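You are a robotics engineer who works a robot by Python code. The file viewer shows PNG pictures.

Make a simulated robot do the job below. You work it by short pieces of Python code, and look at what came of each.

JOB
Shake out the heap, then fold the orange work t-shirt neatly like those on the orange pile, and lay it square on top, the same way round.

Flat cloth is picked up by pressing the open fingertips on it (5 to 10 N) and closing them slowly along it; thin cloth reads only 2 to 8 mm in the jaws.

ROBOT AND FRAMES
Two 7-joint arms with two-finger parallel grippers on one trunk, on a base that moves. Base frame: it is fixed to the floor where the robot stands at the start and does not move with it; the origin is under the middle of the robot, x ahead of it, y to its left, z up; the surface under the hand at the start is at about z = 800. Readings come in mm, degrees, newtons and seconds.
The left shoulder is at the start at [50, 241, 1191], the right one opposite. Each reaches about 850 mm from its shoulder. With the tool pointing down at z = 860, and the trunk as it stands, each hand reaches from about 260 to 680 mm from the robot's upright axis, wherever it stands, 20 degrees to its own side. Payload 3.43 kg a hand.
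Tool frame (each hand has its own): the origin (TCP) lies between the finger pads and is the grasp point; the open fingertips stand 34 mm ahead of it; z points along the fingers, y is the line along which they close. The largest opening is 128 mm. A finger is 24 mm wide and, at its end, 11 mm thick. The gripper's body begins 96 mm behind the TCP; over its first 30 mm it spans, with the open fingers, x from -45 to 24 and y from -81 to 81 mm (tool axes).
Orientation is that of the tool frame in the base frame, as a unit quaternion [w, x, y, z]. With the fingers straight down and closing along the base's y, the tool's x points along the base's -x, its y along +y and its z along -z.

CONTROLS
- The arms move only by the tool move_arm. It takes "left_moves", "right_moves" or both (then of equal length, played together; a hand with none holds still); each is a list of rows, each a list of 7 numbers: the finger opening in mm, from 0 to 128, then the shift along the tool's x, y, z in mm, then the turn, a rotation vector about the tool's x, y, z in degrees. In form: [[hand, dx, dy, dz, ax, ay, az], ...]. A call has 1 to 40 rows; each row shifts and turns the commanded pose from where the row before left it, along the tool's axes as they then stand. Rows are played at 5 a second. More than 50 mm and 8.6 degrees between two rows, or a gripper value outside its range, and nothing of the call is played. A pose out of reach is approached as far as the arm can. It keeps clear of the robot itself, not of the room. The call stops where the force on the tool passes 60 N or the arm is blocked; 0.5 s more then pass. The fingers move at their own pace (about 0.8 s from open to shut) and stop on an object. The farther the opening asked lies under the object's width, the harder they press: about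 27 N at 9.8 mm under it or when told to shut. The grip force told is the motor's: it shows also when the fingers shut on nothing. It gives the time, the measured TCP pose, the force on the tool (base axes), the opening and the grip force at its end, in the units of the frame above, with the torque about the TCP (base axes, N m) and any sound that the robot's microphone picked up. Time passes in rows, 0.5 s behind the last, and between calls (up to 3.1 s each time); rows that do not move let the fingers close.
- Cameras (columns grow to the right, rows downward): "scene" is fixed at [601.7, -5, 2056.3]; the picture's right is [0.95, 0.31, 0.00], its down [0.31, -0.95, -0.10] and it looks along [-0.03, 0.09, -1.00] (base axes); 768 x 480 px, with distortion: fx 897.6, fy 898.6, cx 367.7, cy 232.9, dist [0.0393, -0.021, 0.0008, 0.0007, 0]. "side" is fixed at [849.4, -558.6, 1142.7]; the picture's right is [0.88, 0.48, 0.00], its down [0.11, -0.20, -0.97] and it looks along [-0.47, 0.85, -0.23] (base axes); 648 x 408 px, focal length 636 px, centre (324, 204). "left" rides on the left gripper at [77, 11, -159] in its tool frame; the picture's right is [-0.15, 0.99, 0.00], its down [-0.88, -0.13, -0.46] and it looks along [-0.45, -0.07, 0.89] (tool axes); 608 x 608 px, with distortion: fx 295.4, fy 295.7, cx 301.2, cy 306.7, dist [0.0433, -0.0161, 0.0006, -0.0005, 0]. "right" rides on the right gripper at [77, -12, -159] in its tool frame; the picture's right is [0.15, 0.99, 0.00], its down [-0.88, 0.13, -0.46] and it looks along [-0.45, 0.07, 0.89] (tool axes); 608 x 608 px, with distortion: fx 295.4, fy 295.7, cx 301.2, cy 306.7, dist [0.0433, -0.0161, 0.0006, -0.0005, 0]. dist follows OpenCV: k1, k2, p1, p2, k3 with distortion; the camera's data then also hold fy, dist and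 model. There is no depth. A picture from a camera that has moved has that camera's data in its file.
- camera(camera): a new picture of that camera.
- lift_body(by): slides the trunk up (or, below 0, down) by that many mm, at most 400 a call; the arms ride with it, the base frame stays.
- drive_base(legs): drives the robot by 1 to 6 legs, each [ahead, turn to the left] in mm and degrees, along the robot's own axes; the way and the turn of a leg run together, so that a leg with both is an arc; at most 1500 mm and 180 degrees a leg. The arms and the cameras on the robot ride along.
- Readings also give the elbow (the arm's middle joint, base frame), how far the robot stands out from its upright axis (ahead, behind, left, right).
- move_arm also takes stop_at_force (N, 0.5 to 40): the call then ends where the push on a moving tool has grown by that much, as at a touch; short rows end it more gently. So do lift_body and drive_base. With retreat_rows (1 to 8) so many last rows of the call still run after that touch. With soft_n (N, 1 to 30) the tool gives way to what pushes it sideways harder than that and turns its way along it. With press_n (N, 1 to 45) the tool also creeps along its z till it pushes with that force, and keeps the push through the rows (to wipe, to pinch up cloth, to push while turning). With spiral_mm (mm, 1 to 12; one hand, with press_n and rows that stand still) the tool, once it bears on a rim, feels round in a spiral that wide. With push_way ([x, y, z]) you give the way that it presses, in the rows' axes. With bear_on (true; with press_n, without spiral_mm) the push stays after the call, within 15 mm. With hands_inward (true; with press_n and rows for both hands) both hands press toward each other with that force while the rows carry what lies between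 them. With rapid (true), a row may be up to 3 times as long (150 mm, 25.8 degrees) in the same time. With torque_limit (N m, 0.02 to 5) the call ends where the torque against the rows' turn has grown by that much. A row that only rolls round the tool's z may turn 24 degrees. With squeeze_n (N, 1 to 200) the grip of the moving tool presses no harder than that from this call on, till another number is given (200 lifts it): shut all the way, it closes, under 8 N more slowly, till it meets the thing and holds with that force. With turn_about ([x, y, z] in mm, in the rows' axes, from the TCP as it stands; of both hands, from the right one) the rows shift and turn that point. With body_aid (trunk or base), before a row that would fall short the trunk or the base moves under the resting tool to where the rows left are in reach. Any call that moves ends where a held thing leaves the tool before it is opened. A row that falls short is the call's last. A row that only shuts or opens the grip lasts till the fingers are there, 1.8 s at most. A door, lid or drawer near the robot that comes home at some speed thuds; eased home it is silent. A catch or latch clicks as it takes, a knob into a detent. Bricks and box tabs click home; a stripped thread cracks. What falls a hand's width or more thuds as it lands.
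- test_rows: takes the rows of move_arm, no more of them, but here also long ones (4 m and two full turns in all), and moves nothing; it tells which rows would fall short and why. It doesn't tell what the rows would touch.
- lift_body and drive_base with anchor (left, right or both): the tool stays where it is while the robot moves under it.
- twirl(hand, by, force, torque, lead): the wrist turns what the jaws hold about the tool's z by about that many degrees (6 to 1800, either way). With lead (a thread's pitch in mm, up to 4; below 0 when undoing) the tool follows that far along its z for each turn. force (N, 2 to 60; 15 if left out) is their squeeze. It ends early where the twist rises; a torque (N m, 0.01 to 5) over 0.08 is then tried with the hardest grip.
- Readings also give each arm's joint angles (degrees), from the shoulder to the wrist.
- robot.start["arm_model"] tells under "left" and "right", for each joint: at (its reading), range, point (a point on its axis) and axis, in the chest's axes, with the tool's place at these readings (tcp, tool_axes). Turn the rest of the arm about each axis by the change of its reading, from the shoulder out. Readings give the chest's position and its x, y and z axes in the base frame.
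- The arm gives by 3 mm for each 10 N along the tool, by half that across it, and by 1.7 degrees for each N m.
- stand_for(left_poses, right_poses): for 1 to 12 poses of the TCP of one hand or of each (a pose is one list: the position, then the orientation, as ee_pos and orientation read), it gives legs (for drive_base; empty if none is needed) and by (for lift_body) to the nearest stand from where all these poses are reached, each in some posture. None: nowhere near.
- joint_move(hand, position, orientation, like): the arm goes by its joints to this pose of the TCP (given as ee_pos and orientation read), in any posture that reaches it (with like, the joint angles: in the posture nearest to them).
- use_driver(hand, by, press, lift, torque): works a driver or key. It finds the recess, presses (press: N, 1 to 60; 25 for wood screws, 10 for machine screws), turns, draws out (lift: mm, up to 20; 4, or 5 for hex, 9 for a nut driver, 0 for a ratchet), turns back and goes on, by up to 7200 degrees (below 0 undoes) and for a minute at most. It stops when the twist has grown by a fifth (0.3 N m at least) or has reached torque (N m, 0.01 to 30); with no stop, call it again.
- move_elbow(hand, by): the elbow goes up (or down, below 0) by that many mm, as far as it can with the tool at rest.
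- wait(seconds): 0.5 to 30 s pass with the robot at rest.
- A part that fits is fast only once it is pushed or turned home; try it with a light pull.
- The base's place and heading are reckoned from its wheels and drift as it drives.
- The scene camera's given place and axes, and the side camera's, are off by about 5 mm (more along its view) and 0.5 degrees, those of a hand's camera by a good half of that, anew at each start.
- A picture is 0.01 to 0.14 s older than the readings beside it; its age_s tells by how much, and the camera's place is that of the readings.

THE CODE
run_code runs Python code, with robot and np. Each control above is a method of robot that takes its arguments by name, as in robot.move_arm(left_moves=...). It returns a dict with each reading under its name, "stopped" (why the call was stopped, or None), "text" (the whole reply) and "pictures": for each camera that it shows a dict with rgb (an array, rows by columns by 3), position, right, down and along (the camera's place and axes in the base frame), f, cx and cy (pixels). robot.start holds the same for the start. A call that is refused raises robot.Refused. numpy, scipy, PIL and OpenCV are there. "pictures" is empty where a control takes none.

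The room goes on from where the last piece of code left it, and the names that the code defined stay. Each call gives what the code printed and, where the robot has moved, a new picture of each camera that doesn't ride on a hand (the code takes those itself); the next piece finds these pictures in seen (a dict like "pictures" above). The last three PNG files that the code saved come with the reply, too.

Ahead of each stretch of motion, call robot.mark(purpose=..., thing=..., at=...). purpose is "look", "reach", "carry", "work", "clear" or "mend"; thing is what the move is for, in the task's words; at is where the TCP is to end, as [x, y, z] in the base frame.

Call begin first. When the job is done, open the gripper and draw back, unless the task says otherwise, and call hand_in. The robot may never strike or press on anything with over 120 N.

Request:
begin()

```text
The code runs in /workdir/runs/start0.
t: 0.0
left_ee_pos: [341.3, 149.9, 1100.5]
left_orientation: [0.0, 0.0, 1.0, 0.0]
left_force: [0.0, 0.0, 0.0]
left_torque: [0.0, 0.0, 0.0]
left_grip_width: 128.0
left_grip_force: 0.1
left_joint angles: [109.9, 42.7, -82.4, 120.3, 113.6, -100.3, 80.7]
left_elbow: [276.0, 437.0, 1275.0]
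right_ee_pos: [359.0, -100.8, 1062.0]
right_orientation: [0.001, 0.001, 1.0, 0.001]
right_force: [0.0, 0.0, 0.0]
right_torque: [0.0, 0.0, 0.0]
right_grip_width: 128.0
right_grip_force: 0.1
right_joint angles: [104.3, 33.5, -84.7, 116.4, -73.4, 96.2, -95.5]
right_elbow: [311.0, -396.0, 1259.0]
trunk travel left (down, up): [-362.0, 39.0]
robot x, y, heading: [0.4, -2.3, 0.3]
stands out: [400.0, 280.0, 500.0, 460.0]
chest position: [0.0, -0.0, 1190.8]
chest axes: [[1.0, 0.0, 0.0], [0.0, 1.0, 0.0], [0.0, 0.0, 1.0]]
at 0 s; pictures: scene, side
```

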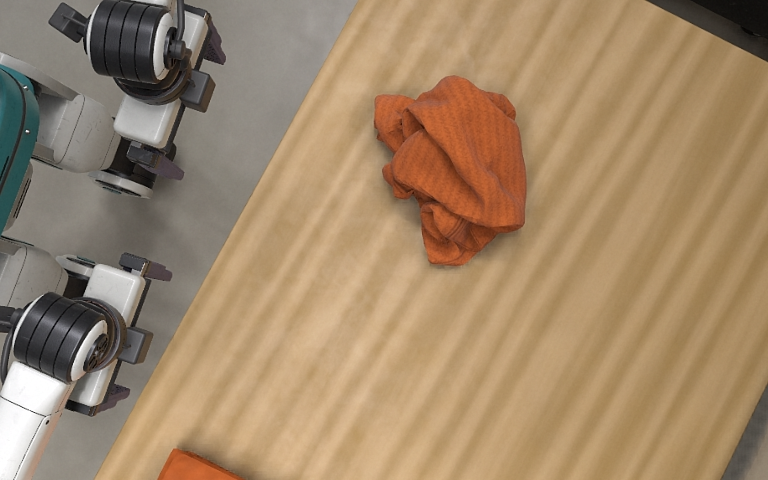

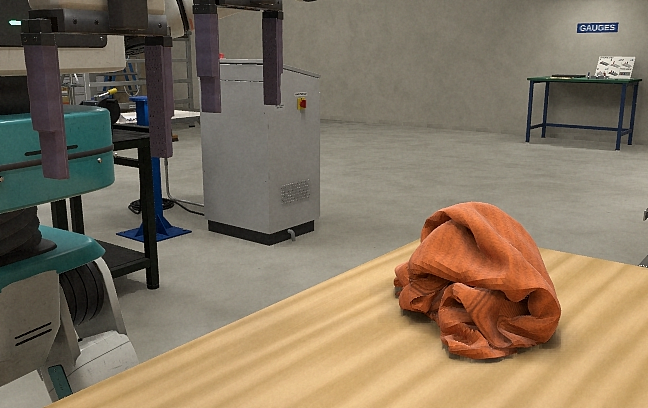

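```python
from PIL import Image
import cv2, json
print(robot.start.keys())
for k,v in robot.start.items():
    if k not in ('pictures','text'): print(k,v)
P={}
for c in ['left','right']:
    r=robot.camera(camera=c)
    p=r['pictures'][c]; P[c]=p
    print({k:v for k,v in p.items() if k!='rgb'})
    Image.fromarray(p['rgb']).save(f'{c}.png')
for c,p in robot.start['pictures'].items():
    print(c,{k:v for k,v in p.items() if k!='rgb'})
```

```text
dict_keys(['stopped', 'text', 't', 'left_ee_pos', 'left_orientation', 'left_force', 'left_torque', 'left_grip_width', 'left_grip_force', 'left_joint angles', 'left_elbow', 'right_ee_pos', 'right_orientation', 'right_force', 'right_torque', 'right_grip_width', 'right_grip_force', 'right_joint angles', 'right_elbow', 'trunk travel left (down, up)', 'robot x, y, heading', 'stands out', 'chest position', 'chest axes', 'pictures', 'arm_model'])
stopped None
t 0.0
left_ee_pos [341.3, 149.9, 1100.5]
left_orientation [0.0, 0.0, 1.0, 0.0]
left_force [0.0, 0.0, 0.0]
left_torque [0.0, 0.0, 0.0]
left_grip_width 128.0
left_grip_force 0.1
left_joint angles [109.9, 42.7, -82.4, 120.3, 113.6, -100.3, 80.7]
left_elbow [276.0, 437.0, 1275.0]
right_ee_pos [359.0, -100.8, 1062.0]
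right_orientation [0.001, 0.001, 1.0, 0.001]
right_force [0.0, 0.0, 0.0]
right_torque [0.0, 0.0, 0.0]
right_grip_width 128.0
right_grip_force 0.1
right_joint angles [104.3, 33.5, -84.7, 116.4, -73.4, 96.2, -95.5]
right_elbow [311.0, -396.0, 1259.0]
trunk travel left (down, up) [-362.0, 39.0]
robot x, y, heading [0.4, -2.3, 0.3]
stands out [400.0, 280.0, 500.0, 460.0]
chest position [0.0, -0.0, 1190.8]
chest axes [[1.0, 0.0, 0.0], [0.0, 1.0, 0.0], [0.0, 0.0, 1.0]]
arm_model {'left': {'at': [109.87, 42.73, -82.44, 120.34, 113.58, -100.25, 80.75], 'range': [[-66.0, 170.0], [-23.0, 147.0], [-147.0, 147.0], [2.0, 144.0], [-164.0, 164.0], [-115.0, 115.0], [-172.0, 172.0]], 'point': [[50.0, 176.8, 0.0], [50.0, 241.2, 0.0], [114.3, 304.2, 23.2], [275.9, 436.9, 84.5], [309.0, 348.0, 109.4], [341.3, 149.9, 145.7], [341.3, 149.9, 90.7]], 'axis': [[0.0, -1.0, 0.0], [-0.3399, 0.0, 0.9405], [-0.6909, -0.6785, -0.2497], [0.4209, -0.0966, -0.9019], [-0.1584, 0.9712, -0.178], [-0.987, -0.1609, 0.0002], [0.0002, 0.0, 1.0]], 'slides': [False, False, False, False, False, False, False], 'tcp': [341.3, 149.9, -90.3], 'tool_axes': [[-1.0, -0.0001, 0.0002], [-0.0001, 1.0, 0.0], [-0.0002, 0.0, -1.0]]}, 'right': {'at': [104.28, 33.48, -84.66, 116.42, -73.4, 96.23, -95.5], 'range': [[-66.0, 170.0], [-23.0, 147.0], [-147.0, 147.0], [2.0, 144.0], [-164.0, 164.0], [-115.0, 115.0], [-172.0, 172.0]], 'point': [[50.0, -176.7, 0.0], [50.0, -241.1, 0.0], [125.2, -292.5, 19.1], [310.8, -395.6, 68.3], [339.0, -303.1, 84.6], [358.7, -101.3, 107.2], [358.8, -101.2, 52.2]], 'axis': [[0.0, -1.0, 0.0], [0.2466, 0.0, -0.9691], [0.8083, -0.5517, 0.2057], [-0.2953, -0.0777, 0.9522], [0.0966, 0.9892, 0.1106], [-0.9953, 0.0973, -0.0007], [0.0009, 0.0021, -1.0]], 'slides': [False, False, False, False, False, False, False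], 'tcp': [359.0, -100.8, -128.8], 'tool_axes': [[-1.0, 0.0013, -0.0009], [0.0013, 1.0, 0.0021], [0.0009, 0.0021, -1.0]]}}
{'position': array([ 264.4,  161.5, 1259.4]), 'right': array([ 0.146 ,  0.9892, -0.0011]), 'down': array([ 0.8805, -0.1294,  0.4559]), 'along': array([ 0.4509, -0.0675, -0.89  ]), 'f': 295.4, 'cx': 301.2, 'cy': 306.7, 'fy': 295.7, 'dist': array([ 0.0433, -0.0161,  0.0006, -0.0005,  0.    ]), 'model': 'radial', 'age_s': 0.12}
{'position': array([ 280.9, -112.3, 1220.3]), 'right': array([-0.1455,  0.9893,  0.0011]), 'down': array([0.88  , 0.1289, 0.4571]), 'along': array([ 0.4521,  0.0674, -0.8894]), 'f': 295.4, 'cx': 301.2, 'cy': 306.7, 'fy': 295.7, 'dist': array([ 0.0433, -0.0161,  0.0006, -0.0005,  0.    ]), 'model': 'radial', 'age_s': 0.127}
scene {'position': array([ 601.7,   -5. , 2056.3]), 'right': array([0.9504, 0.311 , 0.    ]), 'down': array([ 0.3096, -0.9461, -0.0954]), 'along': array([-0.0297,  0.0907, -0.9954]), 'f': 897.6, 'cx': 367.7, 'cy': 232.9, 'fy': 898.6, 'dist': array([ 0.0393, -0.021 ,  0.0008,  0.0007,  0.    ]), 'model': 'radial', 'age_s': 0.109}
right {'position': array([ 280.9, -112.3, 1220.3]), 'right': array([-0.1455,  0.9893,  0.0011]), 'down': array([0.88  , 0.1289, 0.4571]), 'along': array([ 0.4521,  0.0674, -0.8894]), 'f': 295.4, 'cx': 301.2, 'cy': 306.7, 'fy': 295.7, 'dist': array([ 0.0433, -0.0161,  0.0006, -0.0005,  0.    ]), 'model': 'radial', 'age_s': 0.127}
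left {'position': array([ 264.4,  161.5, 1259.4]), 'right': array([ 0.146 ,  0.9892, -0.0011]), 'down': array([ 0.8805, -0.1294,  0.4559]), 'along': array([ 0.4509, -0.0675, -0.89  ]), 'f': 295.4, 'cx': 301.2, 'cy': 306.7, 'fy': 295.7, 'dist': array([ 0.0433, -0.0161,  0.0006, -0.0005,  0.    ]), 'model': 'radial', 'age_s': 0.12}
side {'position': array([ 849.4, -558.6, 1142.7]), 'right': array([0.8759, 0.4825, 0.    ]), 'down': array([ 0.1122, -0.2037, -0.9726]), 'along': array([-0.4693,  0.8519, -0.2326]), 'f': 635.8, 'cx': 324.0, 'cy': 204.0, 'age_s': 0.095}
at 0 s; pictures: left.png, right.png
```

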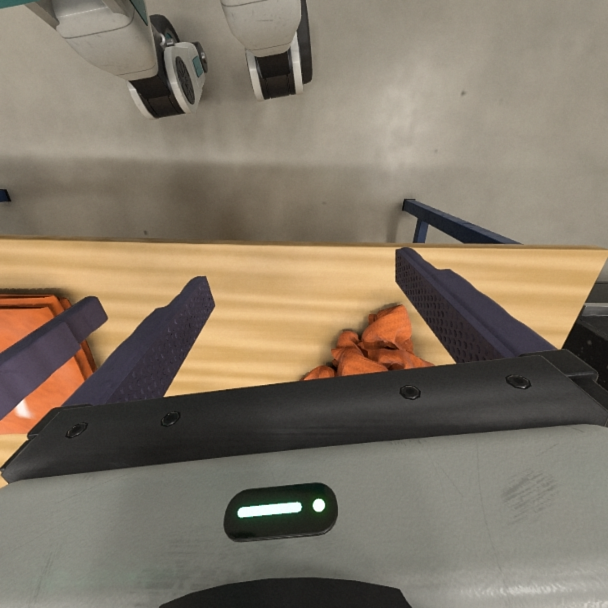

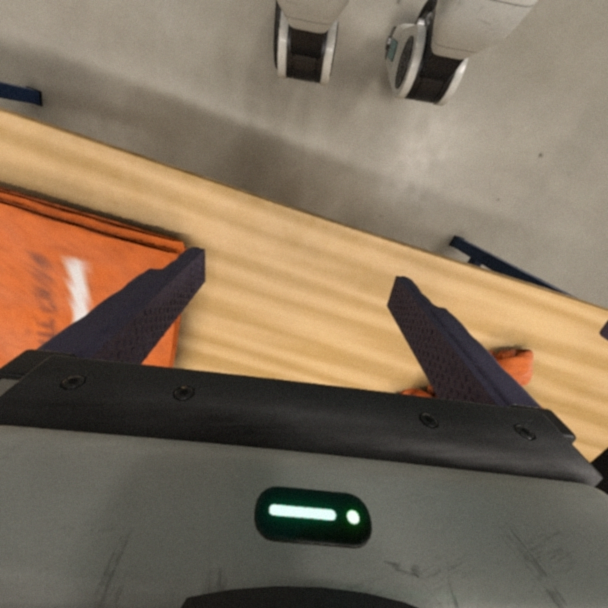

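```python
from scipy.spatial.transform import Rotation as Rot
def proj(p,X):
    X=np.asarray(X,float); d=X-p['position']
    x=d@p['right']; y=d@p['down']; z=d@p['along']
    z=np.where(z<1,np.nan,z)
    x=x/z;y=y/z
    if 'dist' in p and p['dist'] is not None:
        k1,k2,p1,p2,k3=p['dist']; r2=x*x+y*y
        s=1+k1*r2+k2*r2**2+k3*r2**3
        bad=r2>2.6
        x,y=x*s+2*p1*x*y+p2*(r2+2*x*x), y*s+p1*(r2+2*y*y)+2*p2*x*y
        x=np.where(bad,np.nan,x)
    return np.stack([p['f']*x+p['cx'],p.get('fy',p['f'])*y+p['cy']],-1)
def ray(p,u,v):
    K=np.array([[p['f'],0,p['cx']],[0,p.get('fy',p['f']),p['cy']],[0,0,1]])
    d=p.get('dist',np.zeros(5))
    x,y=cv2.undistortPoints(np.array([[[u,v]]],float),K,np.array(d,float))[0,0]
    r=x*p['right']+y*p['down']+p['along']; return r/np.linalg.norm(r)
def bp(p,u,v,z=800):
    r=ray(p,u,v); return p['position']+r*(z-p['position'][2])/r[2]
def tri(*obs):
    A=np.zeros((3,3));b=np.zeros(3)
    for p,u,v in obs:
        r=ray(p,u,v);M=np.eye(3)-np.outer(r,r);A+=M;b+=M@p['position']
    X=np.linalg.solve(A,b)
    return X,[np.linalg.norm(np.cross(X-p['position'],ray(p,u,v))) for p,u,v in obs]
def ortho(p,z=800,xr=(200,1300),yr=(-900,700),s=0.7,grid=100):
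    # picture: up = +x, left = +y
    H=int((xr[1]-xr[0])*s);W=int((yr[1]-yr[0])*s)
    xs=xr[1]-(np.arange(H)+.5)/s; ys=yr[1]-(np.arange(W)+.5)/s
    X=np.stack(list(np.meshgrid(xs,ys,indexing='ij'))+[np.full((H,W),z)],-1)
    uv=np.nan_to_num(proj(p,X),nan=-10).astype(np.float32)
    im=cv2.remap(p['rgb'],uv[...,0],uv[...,1],cv2.INTER_CUBIC)
    if grid:
        ov=im.copy()
        for x in range(int(np.ceil(xr[0]/grid)*grid),int(xr[1]),grid):
            r=int((xr[1]-x)*s);cv2.line(ov,(0,r),(W,r),(0,255,255),1);cv2.putText(im,str(x),(2,r-2),0,0.4,(0,0,255),1);cv2.putText(ov,str(x),(2,r-2),0,0.4,(0,0,255),1)
        for y in range(int(np.ceil(yr[0]/grid)*grid),int(yr[1]),grid):
            c=int((yr[1]-y)*s);cv2.line(ov,(c,0),(c,H),(0,255,255),1);cv2.putText(im,str(y),(c+2,12),0,0.4,(0,0,255),1);cv2.putText(ov,str(y),(c+2,12),0,0.4,(0,0,255),1)
        im=cv2.addWeighted(im,0.7,ov,0.3,0)
    return im
def save(n,im): Image.fromarray(im).save(n)
S0=robot.start['pictures']
save('o1.png',ortho(S0['scene']))
save('o2.png',ortho(P['right']))
save('o3.png',ortho(P['left']))
```

```text
at 0 s; pictures: o1.png, o2.png, o3.png
```

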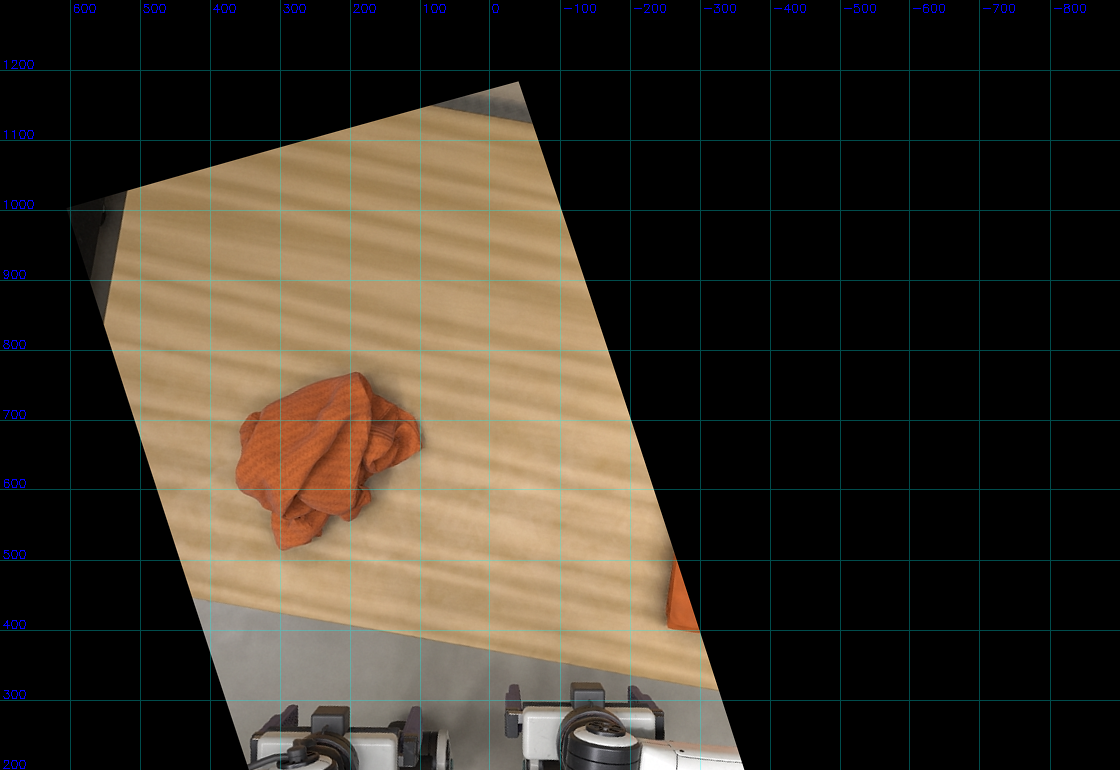

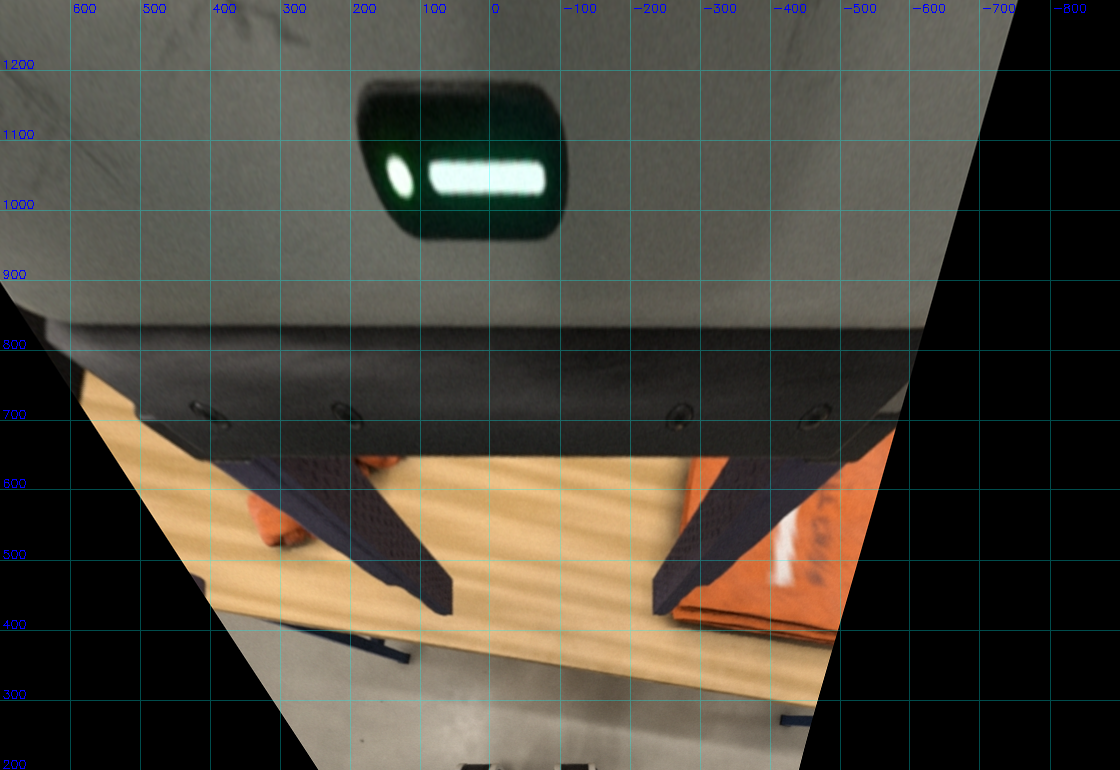

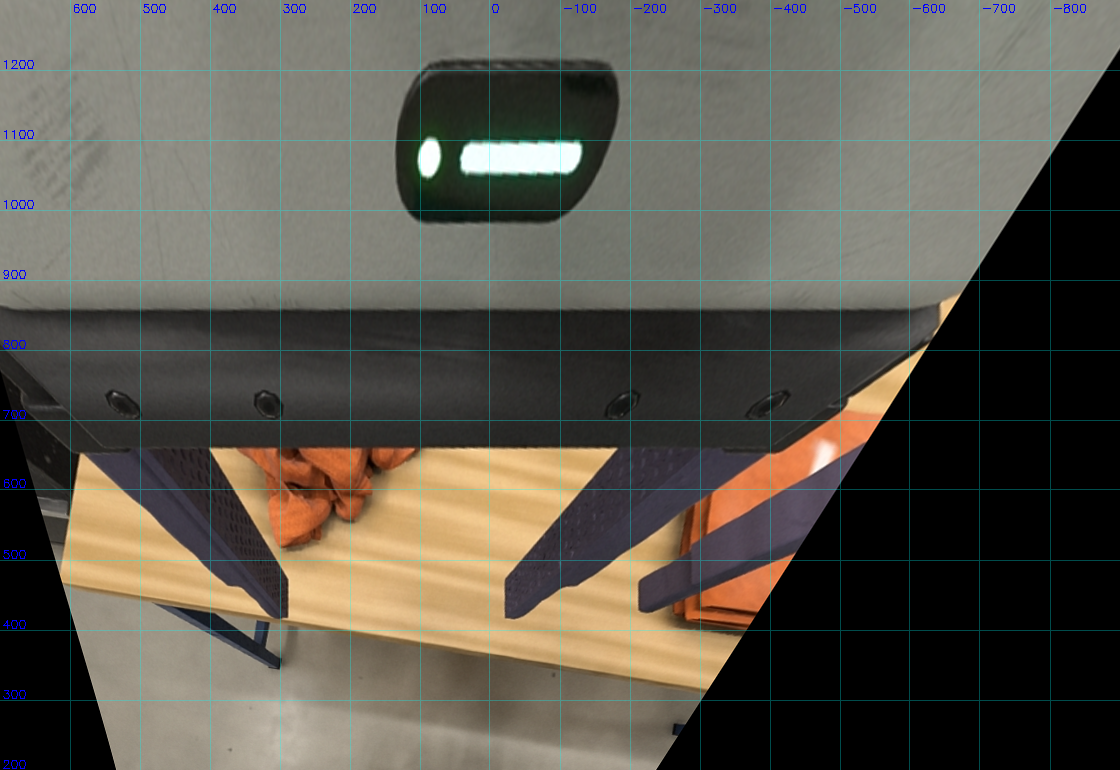

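```python
def crop(p,box,k=3):
    im=p['rgb'] if isinstance(p,dict) else p
    u0,v0,u1,v1=box
    return cv2.resize(im[v0:v1,u0:u1],None,fx=k,fy=k,interpolation=cv2.INTER_CUBIC)
save('a.png',crop(S0['scene'],(350,55,550,285),4))
save('b.png',crop(S0['side'],(370,180,590,380),4))
save('c.png',np.hstack([crop(P['right'],(0,170,220,390),3),crop(P['left'],(0,250,220,470),3)]))
print(robot.start['text'])
```

```text
t: 0.0
left_ee_pos: [341.3, 149.9, 1100.5]
left_orientation: [0.0, 0.0, 1.0, 0.0]
left_force: [0.0, 0.0, 0.0]
left_torque: [0.0, 0.0, 0.0]
left_grip_width: 128.0
left_grip_force: 0.1
left_joint angles: [109.9, 42.7, -82.4, 120.3, 113.6, -100.3, 80.7]
left_elbow: [276.0, 437.0, 1275.0]
right_ee_pos: [359.0, -100.8, 1062.0]
right_orientation: [0.001, 0.001, 1.0, 0.001]
right_force: [0.0, 0.0, 0.0]
right_torque: [0.0, 0.0, 0.0]
right_grip_width: 128.0
right_grip_force: 0.1
right_joint angles: [104.3, 33.5, -84.7, 116.4, -73.4, 96.2, -95.5]
right_elbow: [311.0, -396.0, 1259.0]
trunk travel left (down, up): [-362.0, 39.0]
robot x, y, heading: [0.4, -2.3, 0.3]
stands out: [400.0, 280.0, 500.0, 460.0]
chest position: [0.0, -0.0, 1190.8]
chest axes: [[1.0, 0.0, 0.0], [0.0, 1.0, 0.0], [0.0, 0.0, 1.0]]
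at 0 s; pictures: a.png, b.png, c.png
```

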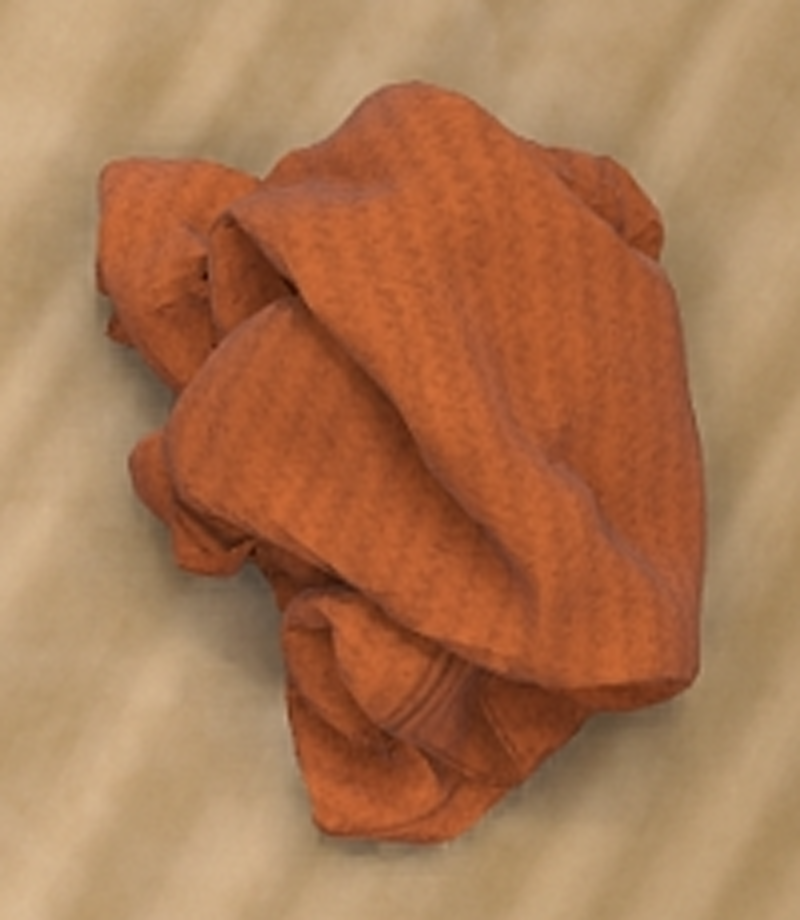

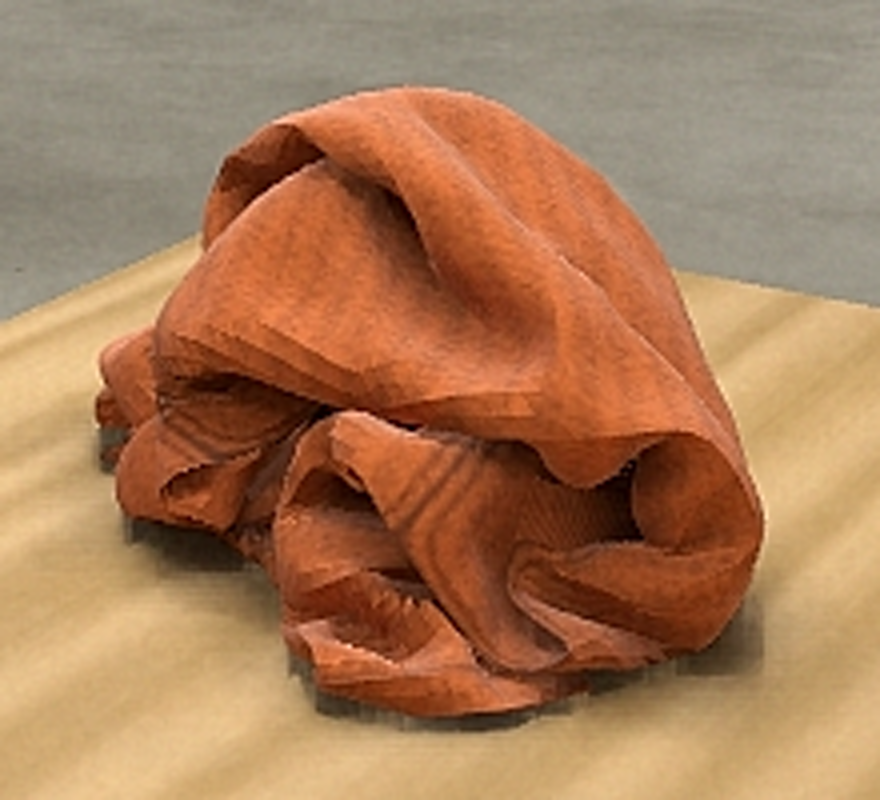

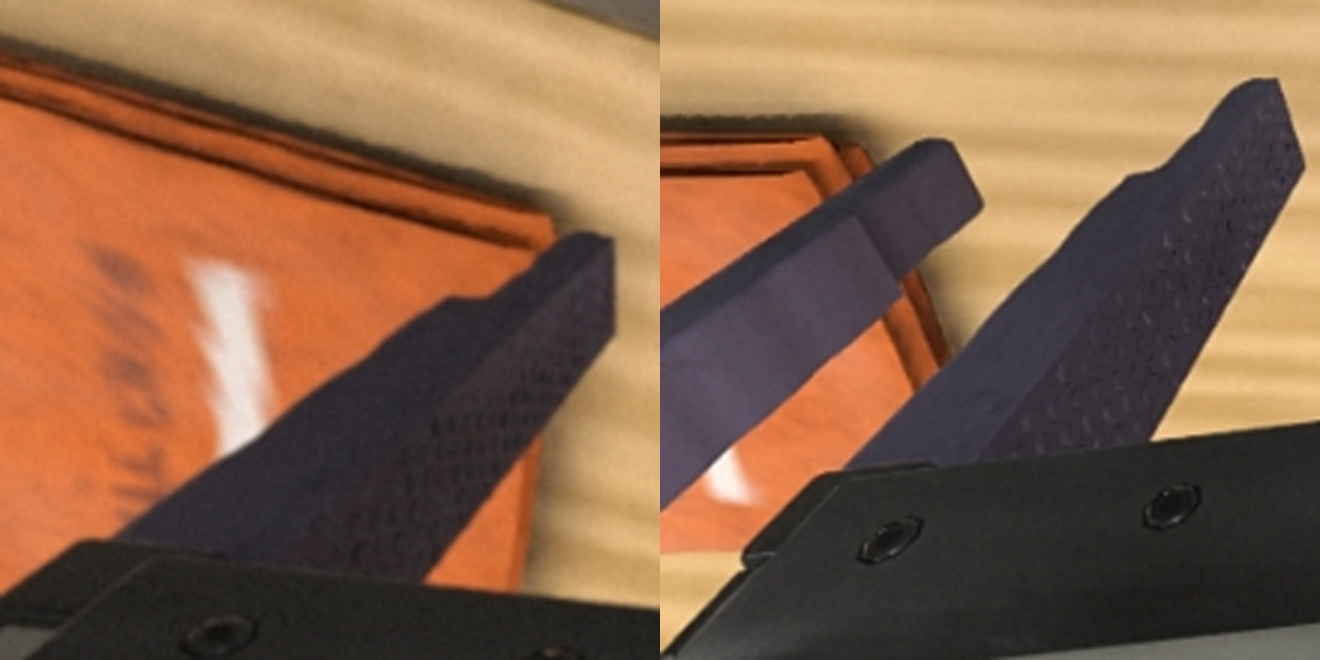

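```python
from scipy.spatial.transform import Slerp
from scipy.interpolate import PchipInterpolator, CubicSpline
R0=Rot.from_quat([0,1,0,0])
def ori(yaw=0,pitch=0,roll=0,spin=0):
    # yaw about base z; pitch>0 fingers lean ahead; roll>0 fingers lean left; spin about tool z
    return Rot.from_euler('z',yaw,degrees=True)*Rot.from_euler('y',-pitch,degrees=True)*Rot.from_euler('x',roll,degrees=True)*R0*Rot.from_euler('z',spin,degrees=True)
def q2r(q): return Rot.from_quat([q[1],q[2],q[3],q[0]])
def r2q(r): x,y,z,w=r.as_quat(); return [float(w),float(x),float(y),float(z)]
ST=dict(robot.start); GR={'left':128.,'right':128.}
def upd(r):
    ST.update({k:v for k,v in r.items() if k!='pictures'}); return r
def pose(h): return np.array(ST[h+'_ee_pos'],float),q2r(ST[h+'_orientation'])
def show(r=None):
    r=r or ST
    print('t',r['t'],'stopped',r['stopped'],'base',r.get('robot x, y, heading'),'trunk',r.get('trunk travel left (down, up)'))
    for h in ('left','right'):
        R=q2r(r[h+'_orientation']).as_matrix()
        print(' ',h,r[h+'_ee_pos'],'z',R[:,2].round(2),'y',R[:,1].round(2),'F',r[h+'_force'],'w',r[h+'_grip_width'],'gf',r[h+'_grip_force'],'J',r[h+'_joint angles'],'el',r[h+'_elbow'])
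def to_rows(p0,Ra,seq):
    rows=[]
    for p,R,g in seq:
        d=Ra.inv().apply(p-p0); a=np.degrees((Ra.inv()*R).as_rotvec())
        rows.append([float(g)]+[float(v) for v in d]+[float(v) for v in a]); p0,Ra=p,R
    return rows
def curve(h,wps,start=None,vs=45.,va=7.8):
    # wps: list of (pos,R or None,grip or None); returns f(s), knots in 'rows needed'
    p0,Ra=start or pose(h); ps=[p0];Rs=[Ra];gs=[GR[h]]
    for w in wps:
        w=tuple(w)+(None,)*(3-len(w))
        ps.append(np.array(w[0],float) if w[0] is not None else ps[-1]); Rs.append(w[1] if w[1] is not None else Rs[-1]); gs.append(w[2] if w[2] is not None else gs[-1])
    c=[max(np.linalg.norm(ps[i+1]-ps[i])/vs,np.degrees((Rs[i].inv()*Rs[i+1]).magnitude())/va,1e-3) for i in range(len(wps))]
    return ps,Rs,gs,np.array(c)
def plan(left=None,right=None,vs=45.,va=7.8,ease=True,lim=(49.5,8.5),smooth=True,starts={}):
    C={h:curve(h,w,starts.get(h),vs,va) for h,w in (('left',left),('right',right)) if w}
    same=len({len(c[3]) for c in C.values()})==1
    tot=max(c[3].sum() for c in C.values())
    if same: cc=np.max([c[3] for c in C.values()],0); tot=cc.sum()
    n=max(1,int(np.ceil(tot+(1 if ease and tot>1 else 0))))
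    while True:
        w=np.ones(n)
        if ease and n>=3: w[0]=0.55;w[-1]=0.45
        s=np.cumsum(w)/w.sum(); out={};ok=True
        for h,(ps,Rs,gs,c) in C.items():
            k=np.r_[0,np.cumsum(cc if same else c)];k=k/k[-1]; s=np.clip(s,0,1)
            pp=PchipInterpolator(k,np.array(ps))(s) if smooth and len(ps)>2 else np.stack([np.interp(s,k,np.array(ps)[:,i]) for i in range(3)],1)
            RR=Slerp(k,Rot.concatenate(Rs))(s)
            gg=[gs[min(len(gs)-1,np.searchsorted(k,x-1e-9))] for x in s]
            rows=to_rows(ps[0],Rs[0],[(pp[i],RR[i],gg[i]) for i in range(n)])
            a=np.array(rows)
            if np.linalg.norm(a[:,1:4],axis=1).max()>lim[0] or np.linalg.norm(a[:,4:],axis=1).max()>lim[1]: ok=False
            out[h+'_moves']=rows
        if ok: return out
        n+=1
def play(rows,**kw):
    n=len(next(iter(rows.values())))
    for i in range(0,n,40):
        r=upd(robot.move_arm(**{k:v[i:i+40] for k,v in rows.items()},**kw))
        for k,v in rows.items(): GR[k[:-6]]=v[i:i+40][-1][0]
        if r['stopped']: break
    show(r); return r
def test(rows):
    r=robot.test_rows(**{k:v[:40] for k,v in rows.items()}); print(len(next(iter(rows.values()))),'rows:',r['text']); return r
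def cam(c):
    return robot.camera(camera=c)['pictures'][c]
def mark(purpose,thing,at): robot.mark(purpose=purpose,thing=thing,at=[float(v) for v in at])
rows=plan(right=[((560,-400,1130),ori(-10,12))])
r=test(rows)
```

```text
10 rows: every row is in reach
at 0 s; pictures: scene, side
```

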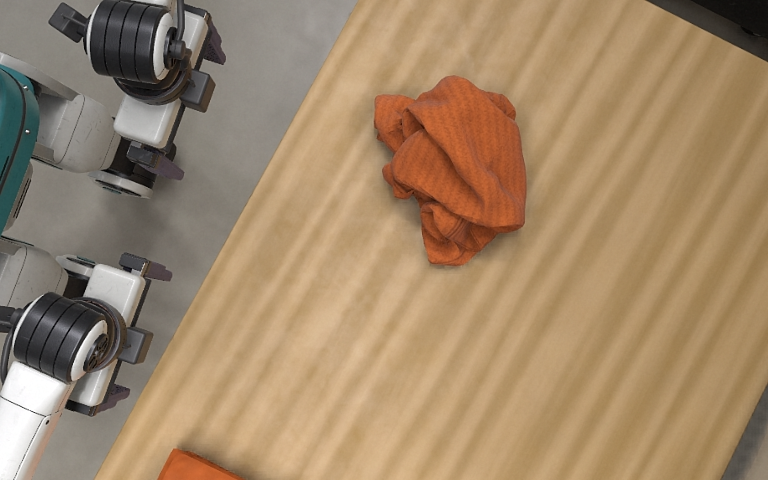

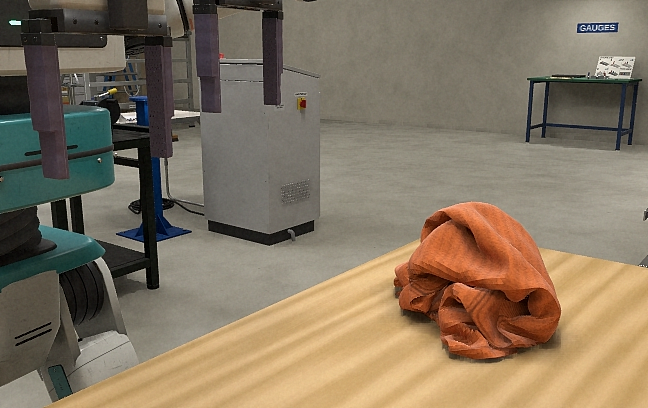

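```python
mark('look','the orange pile',(560,-400,1130))
r=play(rows)
PP=cam('right')
save('a.png',crop(PP,(0,0,608,400),2))
save('o1.png',ortho(PP,z=840,xr=(300,850),yr=(-750,-150),s=1.6,grid=50))
```

```text
t 2.5 stopped None base [0.4, -2.3, 0.3] trunk [-362.0, 39.0]
  left [341.3, 149.9, 1100.6] z [ 0.  0. -1.] y [0. 1. 0.] F [0.4, 0.1, -0.1] w 128.0 gf 0.2 J [109.9, 42.7, -82.5, 120.4, 113.5, -100.2, 80.8] el [276.0, 437.0, 1275.0]
  right [560.4, -400.8, 1129.9] z [ 0.2  -0.03 -0.98] y [0.17 0.99 0.  ] F [-1.0, 1.8, -2.2] w 128.0 gf 0.1 J [106.6, 52.5, -84.1, 72.4, -92.0, 101.0, -150.6] el [245.0, -475.0, 1251.0]
at 2 s; pictures: scene, side, a.png, o1.png
```

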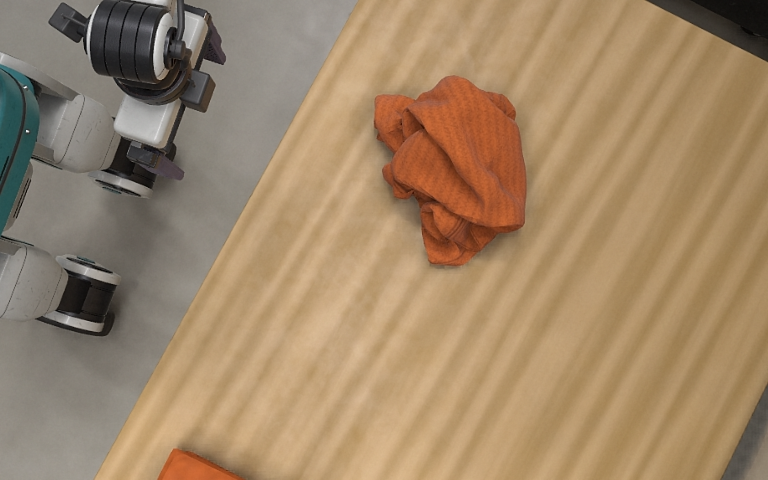

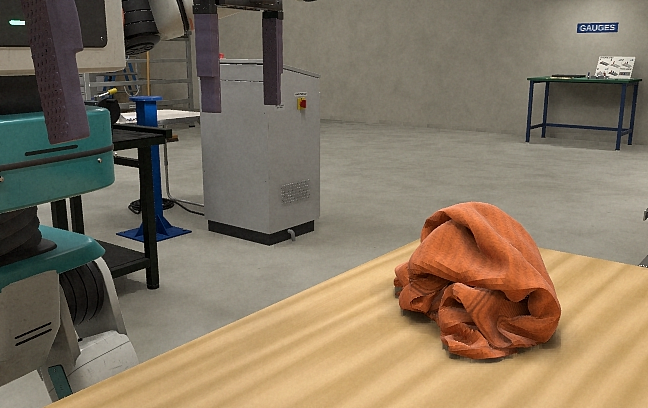

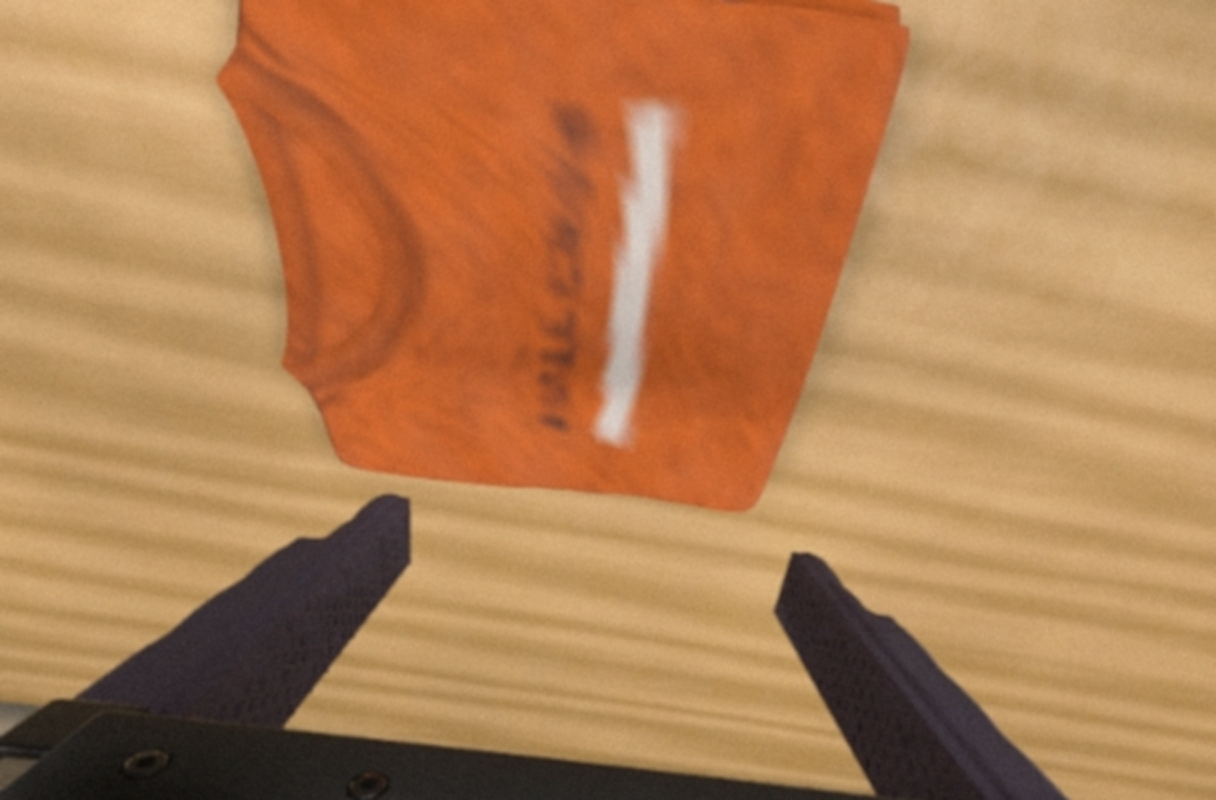

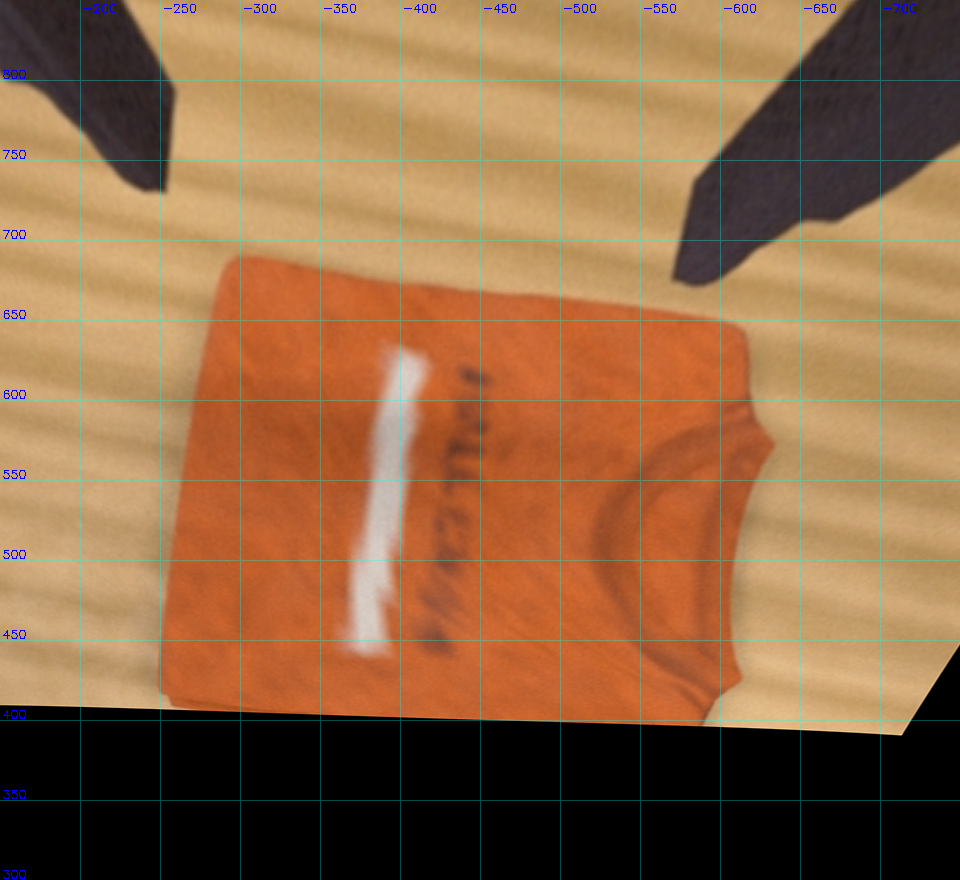

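```python
print(tri((P['right'],76,257.5),(PP,327,51)))
print(tri((P['left'],25,416.5),(PP,306.5,222)))
print(tri((P['left'],(808-660)/3,250+171/3),(PP,454.5,14)))
# table edges
a=bp(S0['scene'],358,0);b=bp(S0['scene'],95,479);print(a,b,np.degrees(np.arctan2(*(a-b)[[0,1]])))
a=bp(S0['scene'],767,385);b=bp(S0['scene'],722,479);print(a,b)
a=bp(S0['scene'],648,0);b=bp(S0['scene'],767,62);print(a,b)
for uv in [(0,236),(300,245),(607,249)]: print(bp(P['left'],*uv))
for uv in [(0,110),(300,212),(607,309)]: print(bp(P['right'],*uv))
# heap
print('heap',tri((S0['scene'],350+230/4,55+212/4),(S0['side'],370+295/4,180+125/4)))
print('heap',tri((S0['scene'],350+297/4,55+297/4),(S0['side'],370+327/4,180+157/4)))
print('heap',tri((S0['scene'],350+697/4,55+680/4),(S0['side'],370+700/4,180+432/4)))
print('heap',tri((S0['scene'],350+380/4,55+728/4),(S0['side'],370+395/4,180+535/4)))
print('teal',bp(S0['scene'],40,110,1000),bp(S0['scene'],40,110,900), 'wheel',bp(S0['scene'],155,180,100))
```

```text
(array([ 441.01788451, -378.06360088,  849.94264489]), [np.float64(0.0884734172176068), np.float64(0.08847341721763415)])
(array([ 622.23835659, -403.76222188,  855.70753648]), [np.float64(3.0340844075203393), np.float64(3.0340844075201936)])
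(array([ 417.498204  , -252.04881986,  847.10498725]), [np.float64(0.12168951478540359), np.float64(0.12168951478546154)])
[446.28896119 424.77132408 800.        ] [ 315.59912429 -325.69069745  800.        ] 9.87875294535205
[1149.78958608   80.97377032  800.        ] [1125.74457139  -59.54301797  800.        ]
[841.66885593 552.90523489 800.        ] [1027.18347188  517.50385427  800.        ]
[ 310.9968296 -308.2933121  800.       ]
[388.86444796 140.73094473 800.        ]
[466.51309452 610.19299335 800.        ]
[ 290.35815317 -464.96089694  800.        ]
[ 350.68336929 -103.23973209  800.        ]
[428.78356375 394.17989212 800.        ]
heap (array([574.21238685, 268.87102816, 927.23575322]), [np.float64(8.143528128725519), np.float64(8.143528128725483)])
heap (array([597.99575681, 248.34648057, 923.4999407 ]), [np.float64(2.845560452464069), np.float64(2.8455604524641713)])
heap (array([749.03155898, 174.00908283, 878.65205218]), [np.float64(10.381386446925625), np.float64(10.381386446925545)])
heap (array([664.82146253, 132.05374046, 844.62858406]), [np.float64(2.0865853896447533), np.float64(2.086585389644779)])
teal [ 152.97918813  109.57730281 1000.        ] [110.49875531 120.42434464 900.        ] wheel [ 62.62331826 138.81875483 100.        ]
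at 2 s; pictures: none, as the robot has not moved
```

```python
TA=-9.88
Nn=np.array([np.cos(np.radians(TA)),np.sin(np.radians(TA)),0]);Tt=np.array([-Nn[1],Nn[0],0])
def W(n,t,z): return n*Nn+t*Tt+np.array([0,0,z])
def NT(X): X=np.asarray(X,float); return np.stack([X@Nn,X@Tt,X[...,2]],-1)
def O(yaw=0,pitch=0,roll=0,spin=0): return ori(TA+yaw,pitch,roll,spin)
def orthoT(p,z=800,nr=(300,1150),tr=(-250,750),s=1.0,grid=100):
    H=int((nr[1]-nr[0])*s);Wd=int((tr[1]-tr[0])*s)
    ns=nr[1]-(np.arange(H)+.5)/s; ts=tr[1]-(np.arange(Wd)+.5)/s
    a,b=np.meshgrid(ns,ts,indexing='ij')
    X=a[...,None]*Nn+b[...,None]*Tt+np.array([0,0,z])
    uv=np.nan_to_num(proj(p,X),nan=-10).astype(np.float32)
    im=cv2.remap(p['rgb'],uv[...,0],uv[...,1],cv2.INTER_CUBIC)
    if grid:
        ov=im.copy()
        for x in range(int(np.ceil(nr[0]/grid)*grid),int(nr[1]),grid):
            r=int((nr[1]-x)*s);cv2.line(ov,(0,r),(Wd,r),(0,255,255),1)
            for I in(im,ov):cv2.putText(I,str(x),(2,r-2),0,0.45,(0,60,255),1)
        for y in range(int(np.ceil(tr[0]/grid)*grid),int(tr[1]),grid):
            c=int((tr[1]-y)*s);cv2.line(ov,(c,0),(c,H),(0,255,255),1)
            for I in(im,ov):cv2.putText(I,str(y),(c+2,12),0,0.45,(0,60,255),1)
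        im=cv2.addWeighted(im,0.78,ov,0.22,0)
    return im
save('o1.png',np.hstack([orthoT(PP,850,(400,800),(-580,-120),1.5,50),orthoT(P['right'],850,(400,800),(-580,-120),1.5,50)]))
def legs_end(legs,x=0,y=0,h=0):
    for d,a in legs:
        ar=np.radians(a); c=d if abs(a)<1e-6 else 2*d/ar*np.sin(ar/2)
        x+=c*np.cos(np.radians(h+a/2));y+=c*np.sin(np.radians(h+a/2));h+=a
    return x,y,h
from scipy.optimize import fsolve
tg=W(140,250,0)
f=lambda v: np.array(legs_end([[0,v[0]],[v[1],0],[160,TA-v[0]]],0.4,-2.3,0.3)[:2])-tg[:2]
v=fsolve(f,[70,150]);print(v,tg)
```

```text
[ 70.11102902 159.20196664] [180.82000475 222.27038913   0.        ]
at 2 s; pictures: o1.png
```

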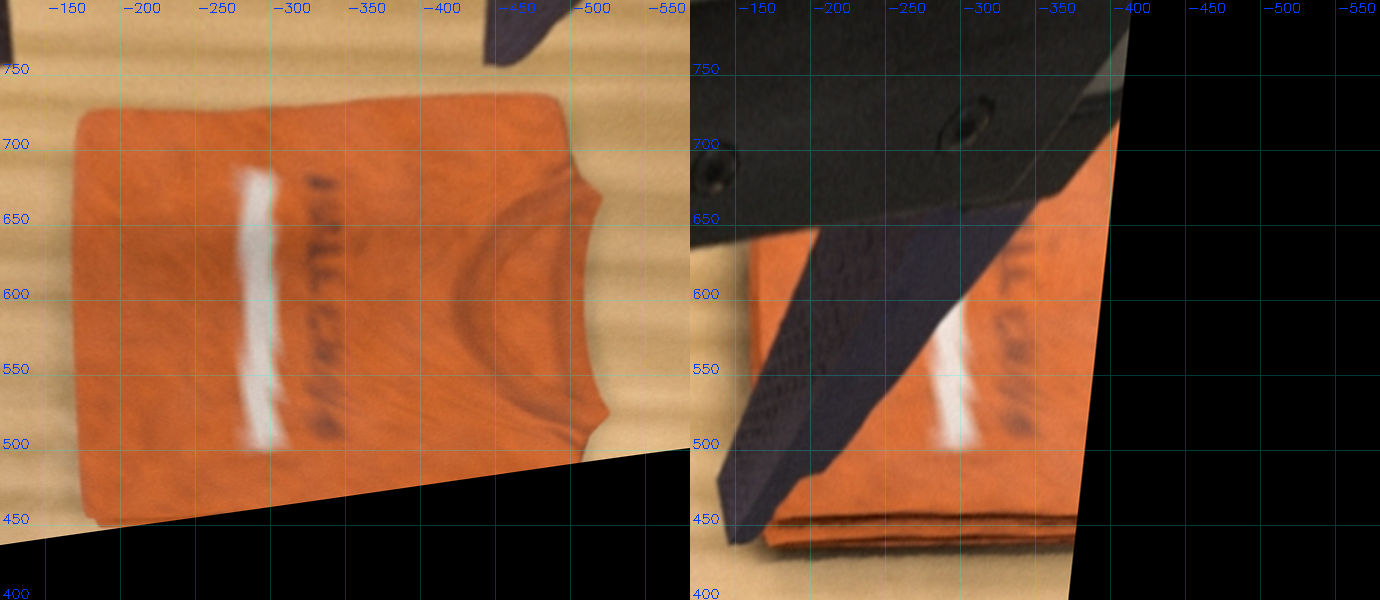

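```python
print('cart foot',bp(S0['side'],152,288,0),'cabinet',bp(S0['side'],265,245,0))
mark('reach','the heap',(400,-250,1100))
r=play(plan(right=[((400,-250,1100),ori(0,12))]))
mark('reach','the heap',W(481,400,1100))
r=upd(robot.drive_base(legs=[[0,69.8],[159,0],[160,-80]]));show(r);print(r['text'])
```

```text
cart foot [-1338.64525939  1639.03280018     0.        ] cabinet [-1253.00775249  2513.64733566     0.        ]
t 4.1 stopped None base [0.4, -2.3, 0.3] trunk [-362.0, 39.0]
  left [341.2, 149.7, 1100.6] z [ 0.  0. -1.] y [0. 1. 0.] F [0.4, 0.7, -0.1] w 128.0 gf 0.1 J [109.9, 42.7, -82.4, 120.3, 113.6, -100.2, 80.7] el [276.0, 437.0, 1275.0]
  right [399.5, -249.5, 1098.7] z [ 0.22 -0.   -0.98] y [ 0.  1. -0.] F [-0.1, 1.0, 0.4] w 128.0 gf 0.2 J [106.8, 60.6, -80.7, 122.4, -81.2, 100.1, -117.2] el [211.0, -502.0, 1243.0]
t 11.8 stopped None base [177.6, 224.6, -12.1] trunk [-362.0, 39.0]
  left [540.7, 297.5, 1100.5] z [-0.  0. -1.] y [0.21 0.98 0.  ] F [0.2, -1.2, 0.9] w 128.0 gf 0.0 J [109.9, 42.6, -82.4, 120.2, 113.6, -100.4, 80.8] el [537.0, 592.0, 1275.0]
  right [514.4, -105.3, 1098.7] z [ 0.21 -0.05 -0.98] y [ 0.21  0.98 -0.  ] F [0.3, 1.1, 0.0] w 128.0 gf 0.1 J [108.4, 60.6, -82.4, 122.0, -80.6, 99.5, -117.5] el [276.0, -312.0, 1246.0]
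t: 11.8
left_ee_pos: [540.7, 297.5, 1100.5]
left_orientation: [-0.001, 0.105, 0.994, 0.001]
left_force: [0.2, -1.2, 0.9]
left_torque: [0.17, 0.11, -0.13]
left_grip_width: 128.0
left_grip_force: 0.0
left_joint angles: [109.9, 42.6, -82.4, 120.2, 113.6, -100.4, 80.8]
left_elbow: [537.0, 592.0, 1275.0]
right_ee_pos: [514.4, -105.3, 1098.7]
right_orientation: [0.106, 0.107, 0.989, -0.012]
right_force: [0.3, 1.1, 0.0]
right_torque: [-0.24, 0.0, -0.15]
right_grip_width: 128.0
right_grip_force: 0.1
right_joint angles: [108.4, 60.6, -82.4, 122.0, -80.6, 99.5, -117.5]
right_elbow: [276.0, -312.0, 1246.0]
trunk travel left (down, up): [-362.0, 39.0]
robot x, y, heading: [177.6, 224.6, -12.1]
stands out: [420.0, 280.0, 500.0, 560.0]
chest position: [175.7, 222.5, 1190.4]
chest axes: [[0.9779, -0.2092, -0.0004], [0.2092, 0.9779, 0.0003], [0.0003, -0.0004, 1.0]]
at 12 s; pictures: scene, side
```

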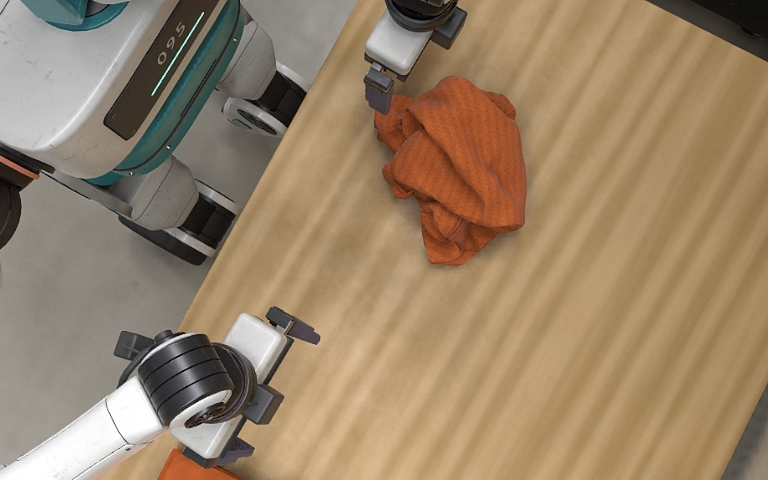

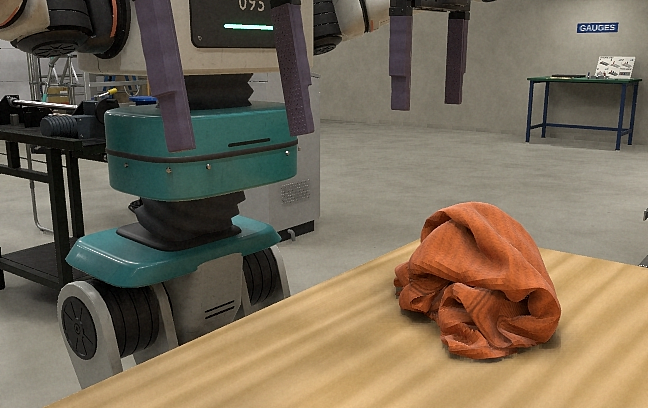

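```python
def tips(h,st=None):
    st=st or ST
    p=np.array(st[h+'_ee_pos']);R=q2r(st[h+'_orientation']);w=st[h+'_grip_width']/2
    return np.array([p+R.apply([x,s*(w+d),34]) for s in(-1,1) for x,d in((-12,0),(12,0),(12,11),(-12,11))])
def overlay(p,pts,k=1,box=None,col=(0,255,0)):
    box=box or (0,0,p['rgb'].shape[1],p['rgb'].shape[0])
    im=crop(p,box,k).copy()
    for uv in proj(p,pts):
        if np.isfinite(uv).all(): cv2.circle(im,(int((uv[0]-box[0]+.5)*k),int((uv[1]-box[1]+.5)*k)),2,col,-1)
    return im
pts=np.vstack([tips('left'),tips('right')])
save('a.png',overlay(seen['side'],pts,3,(130,40,490,180)))
PL=cam('left');PR=cam('right')
save('b.png',np.hstack([crop(PL,(0,0,608,400),1.3),crop(PR,(0,0,608,400),1.3)]))
save('o1.png',np.hstack([orthoT(x,800,(300,900),(-300,750),0.55) for x in (seen['scene'],PL,PR)]))
for h in('left','right'): print(NT(pose(h)[0]))
```

```text
[ 481.6344266   385.86399043 1100.5       ]
[ 524.83900185  -15.47488717 1098.7       ]
at 12 s; pictures: a.png, b.png, o1.png
```

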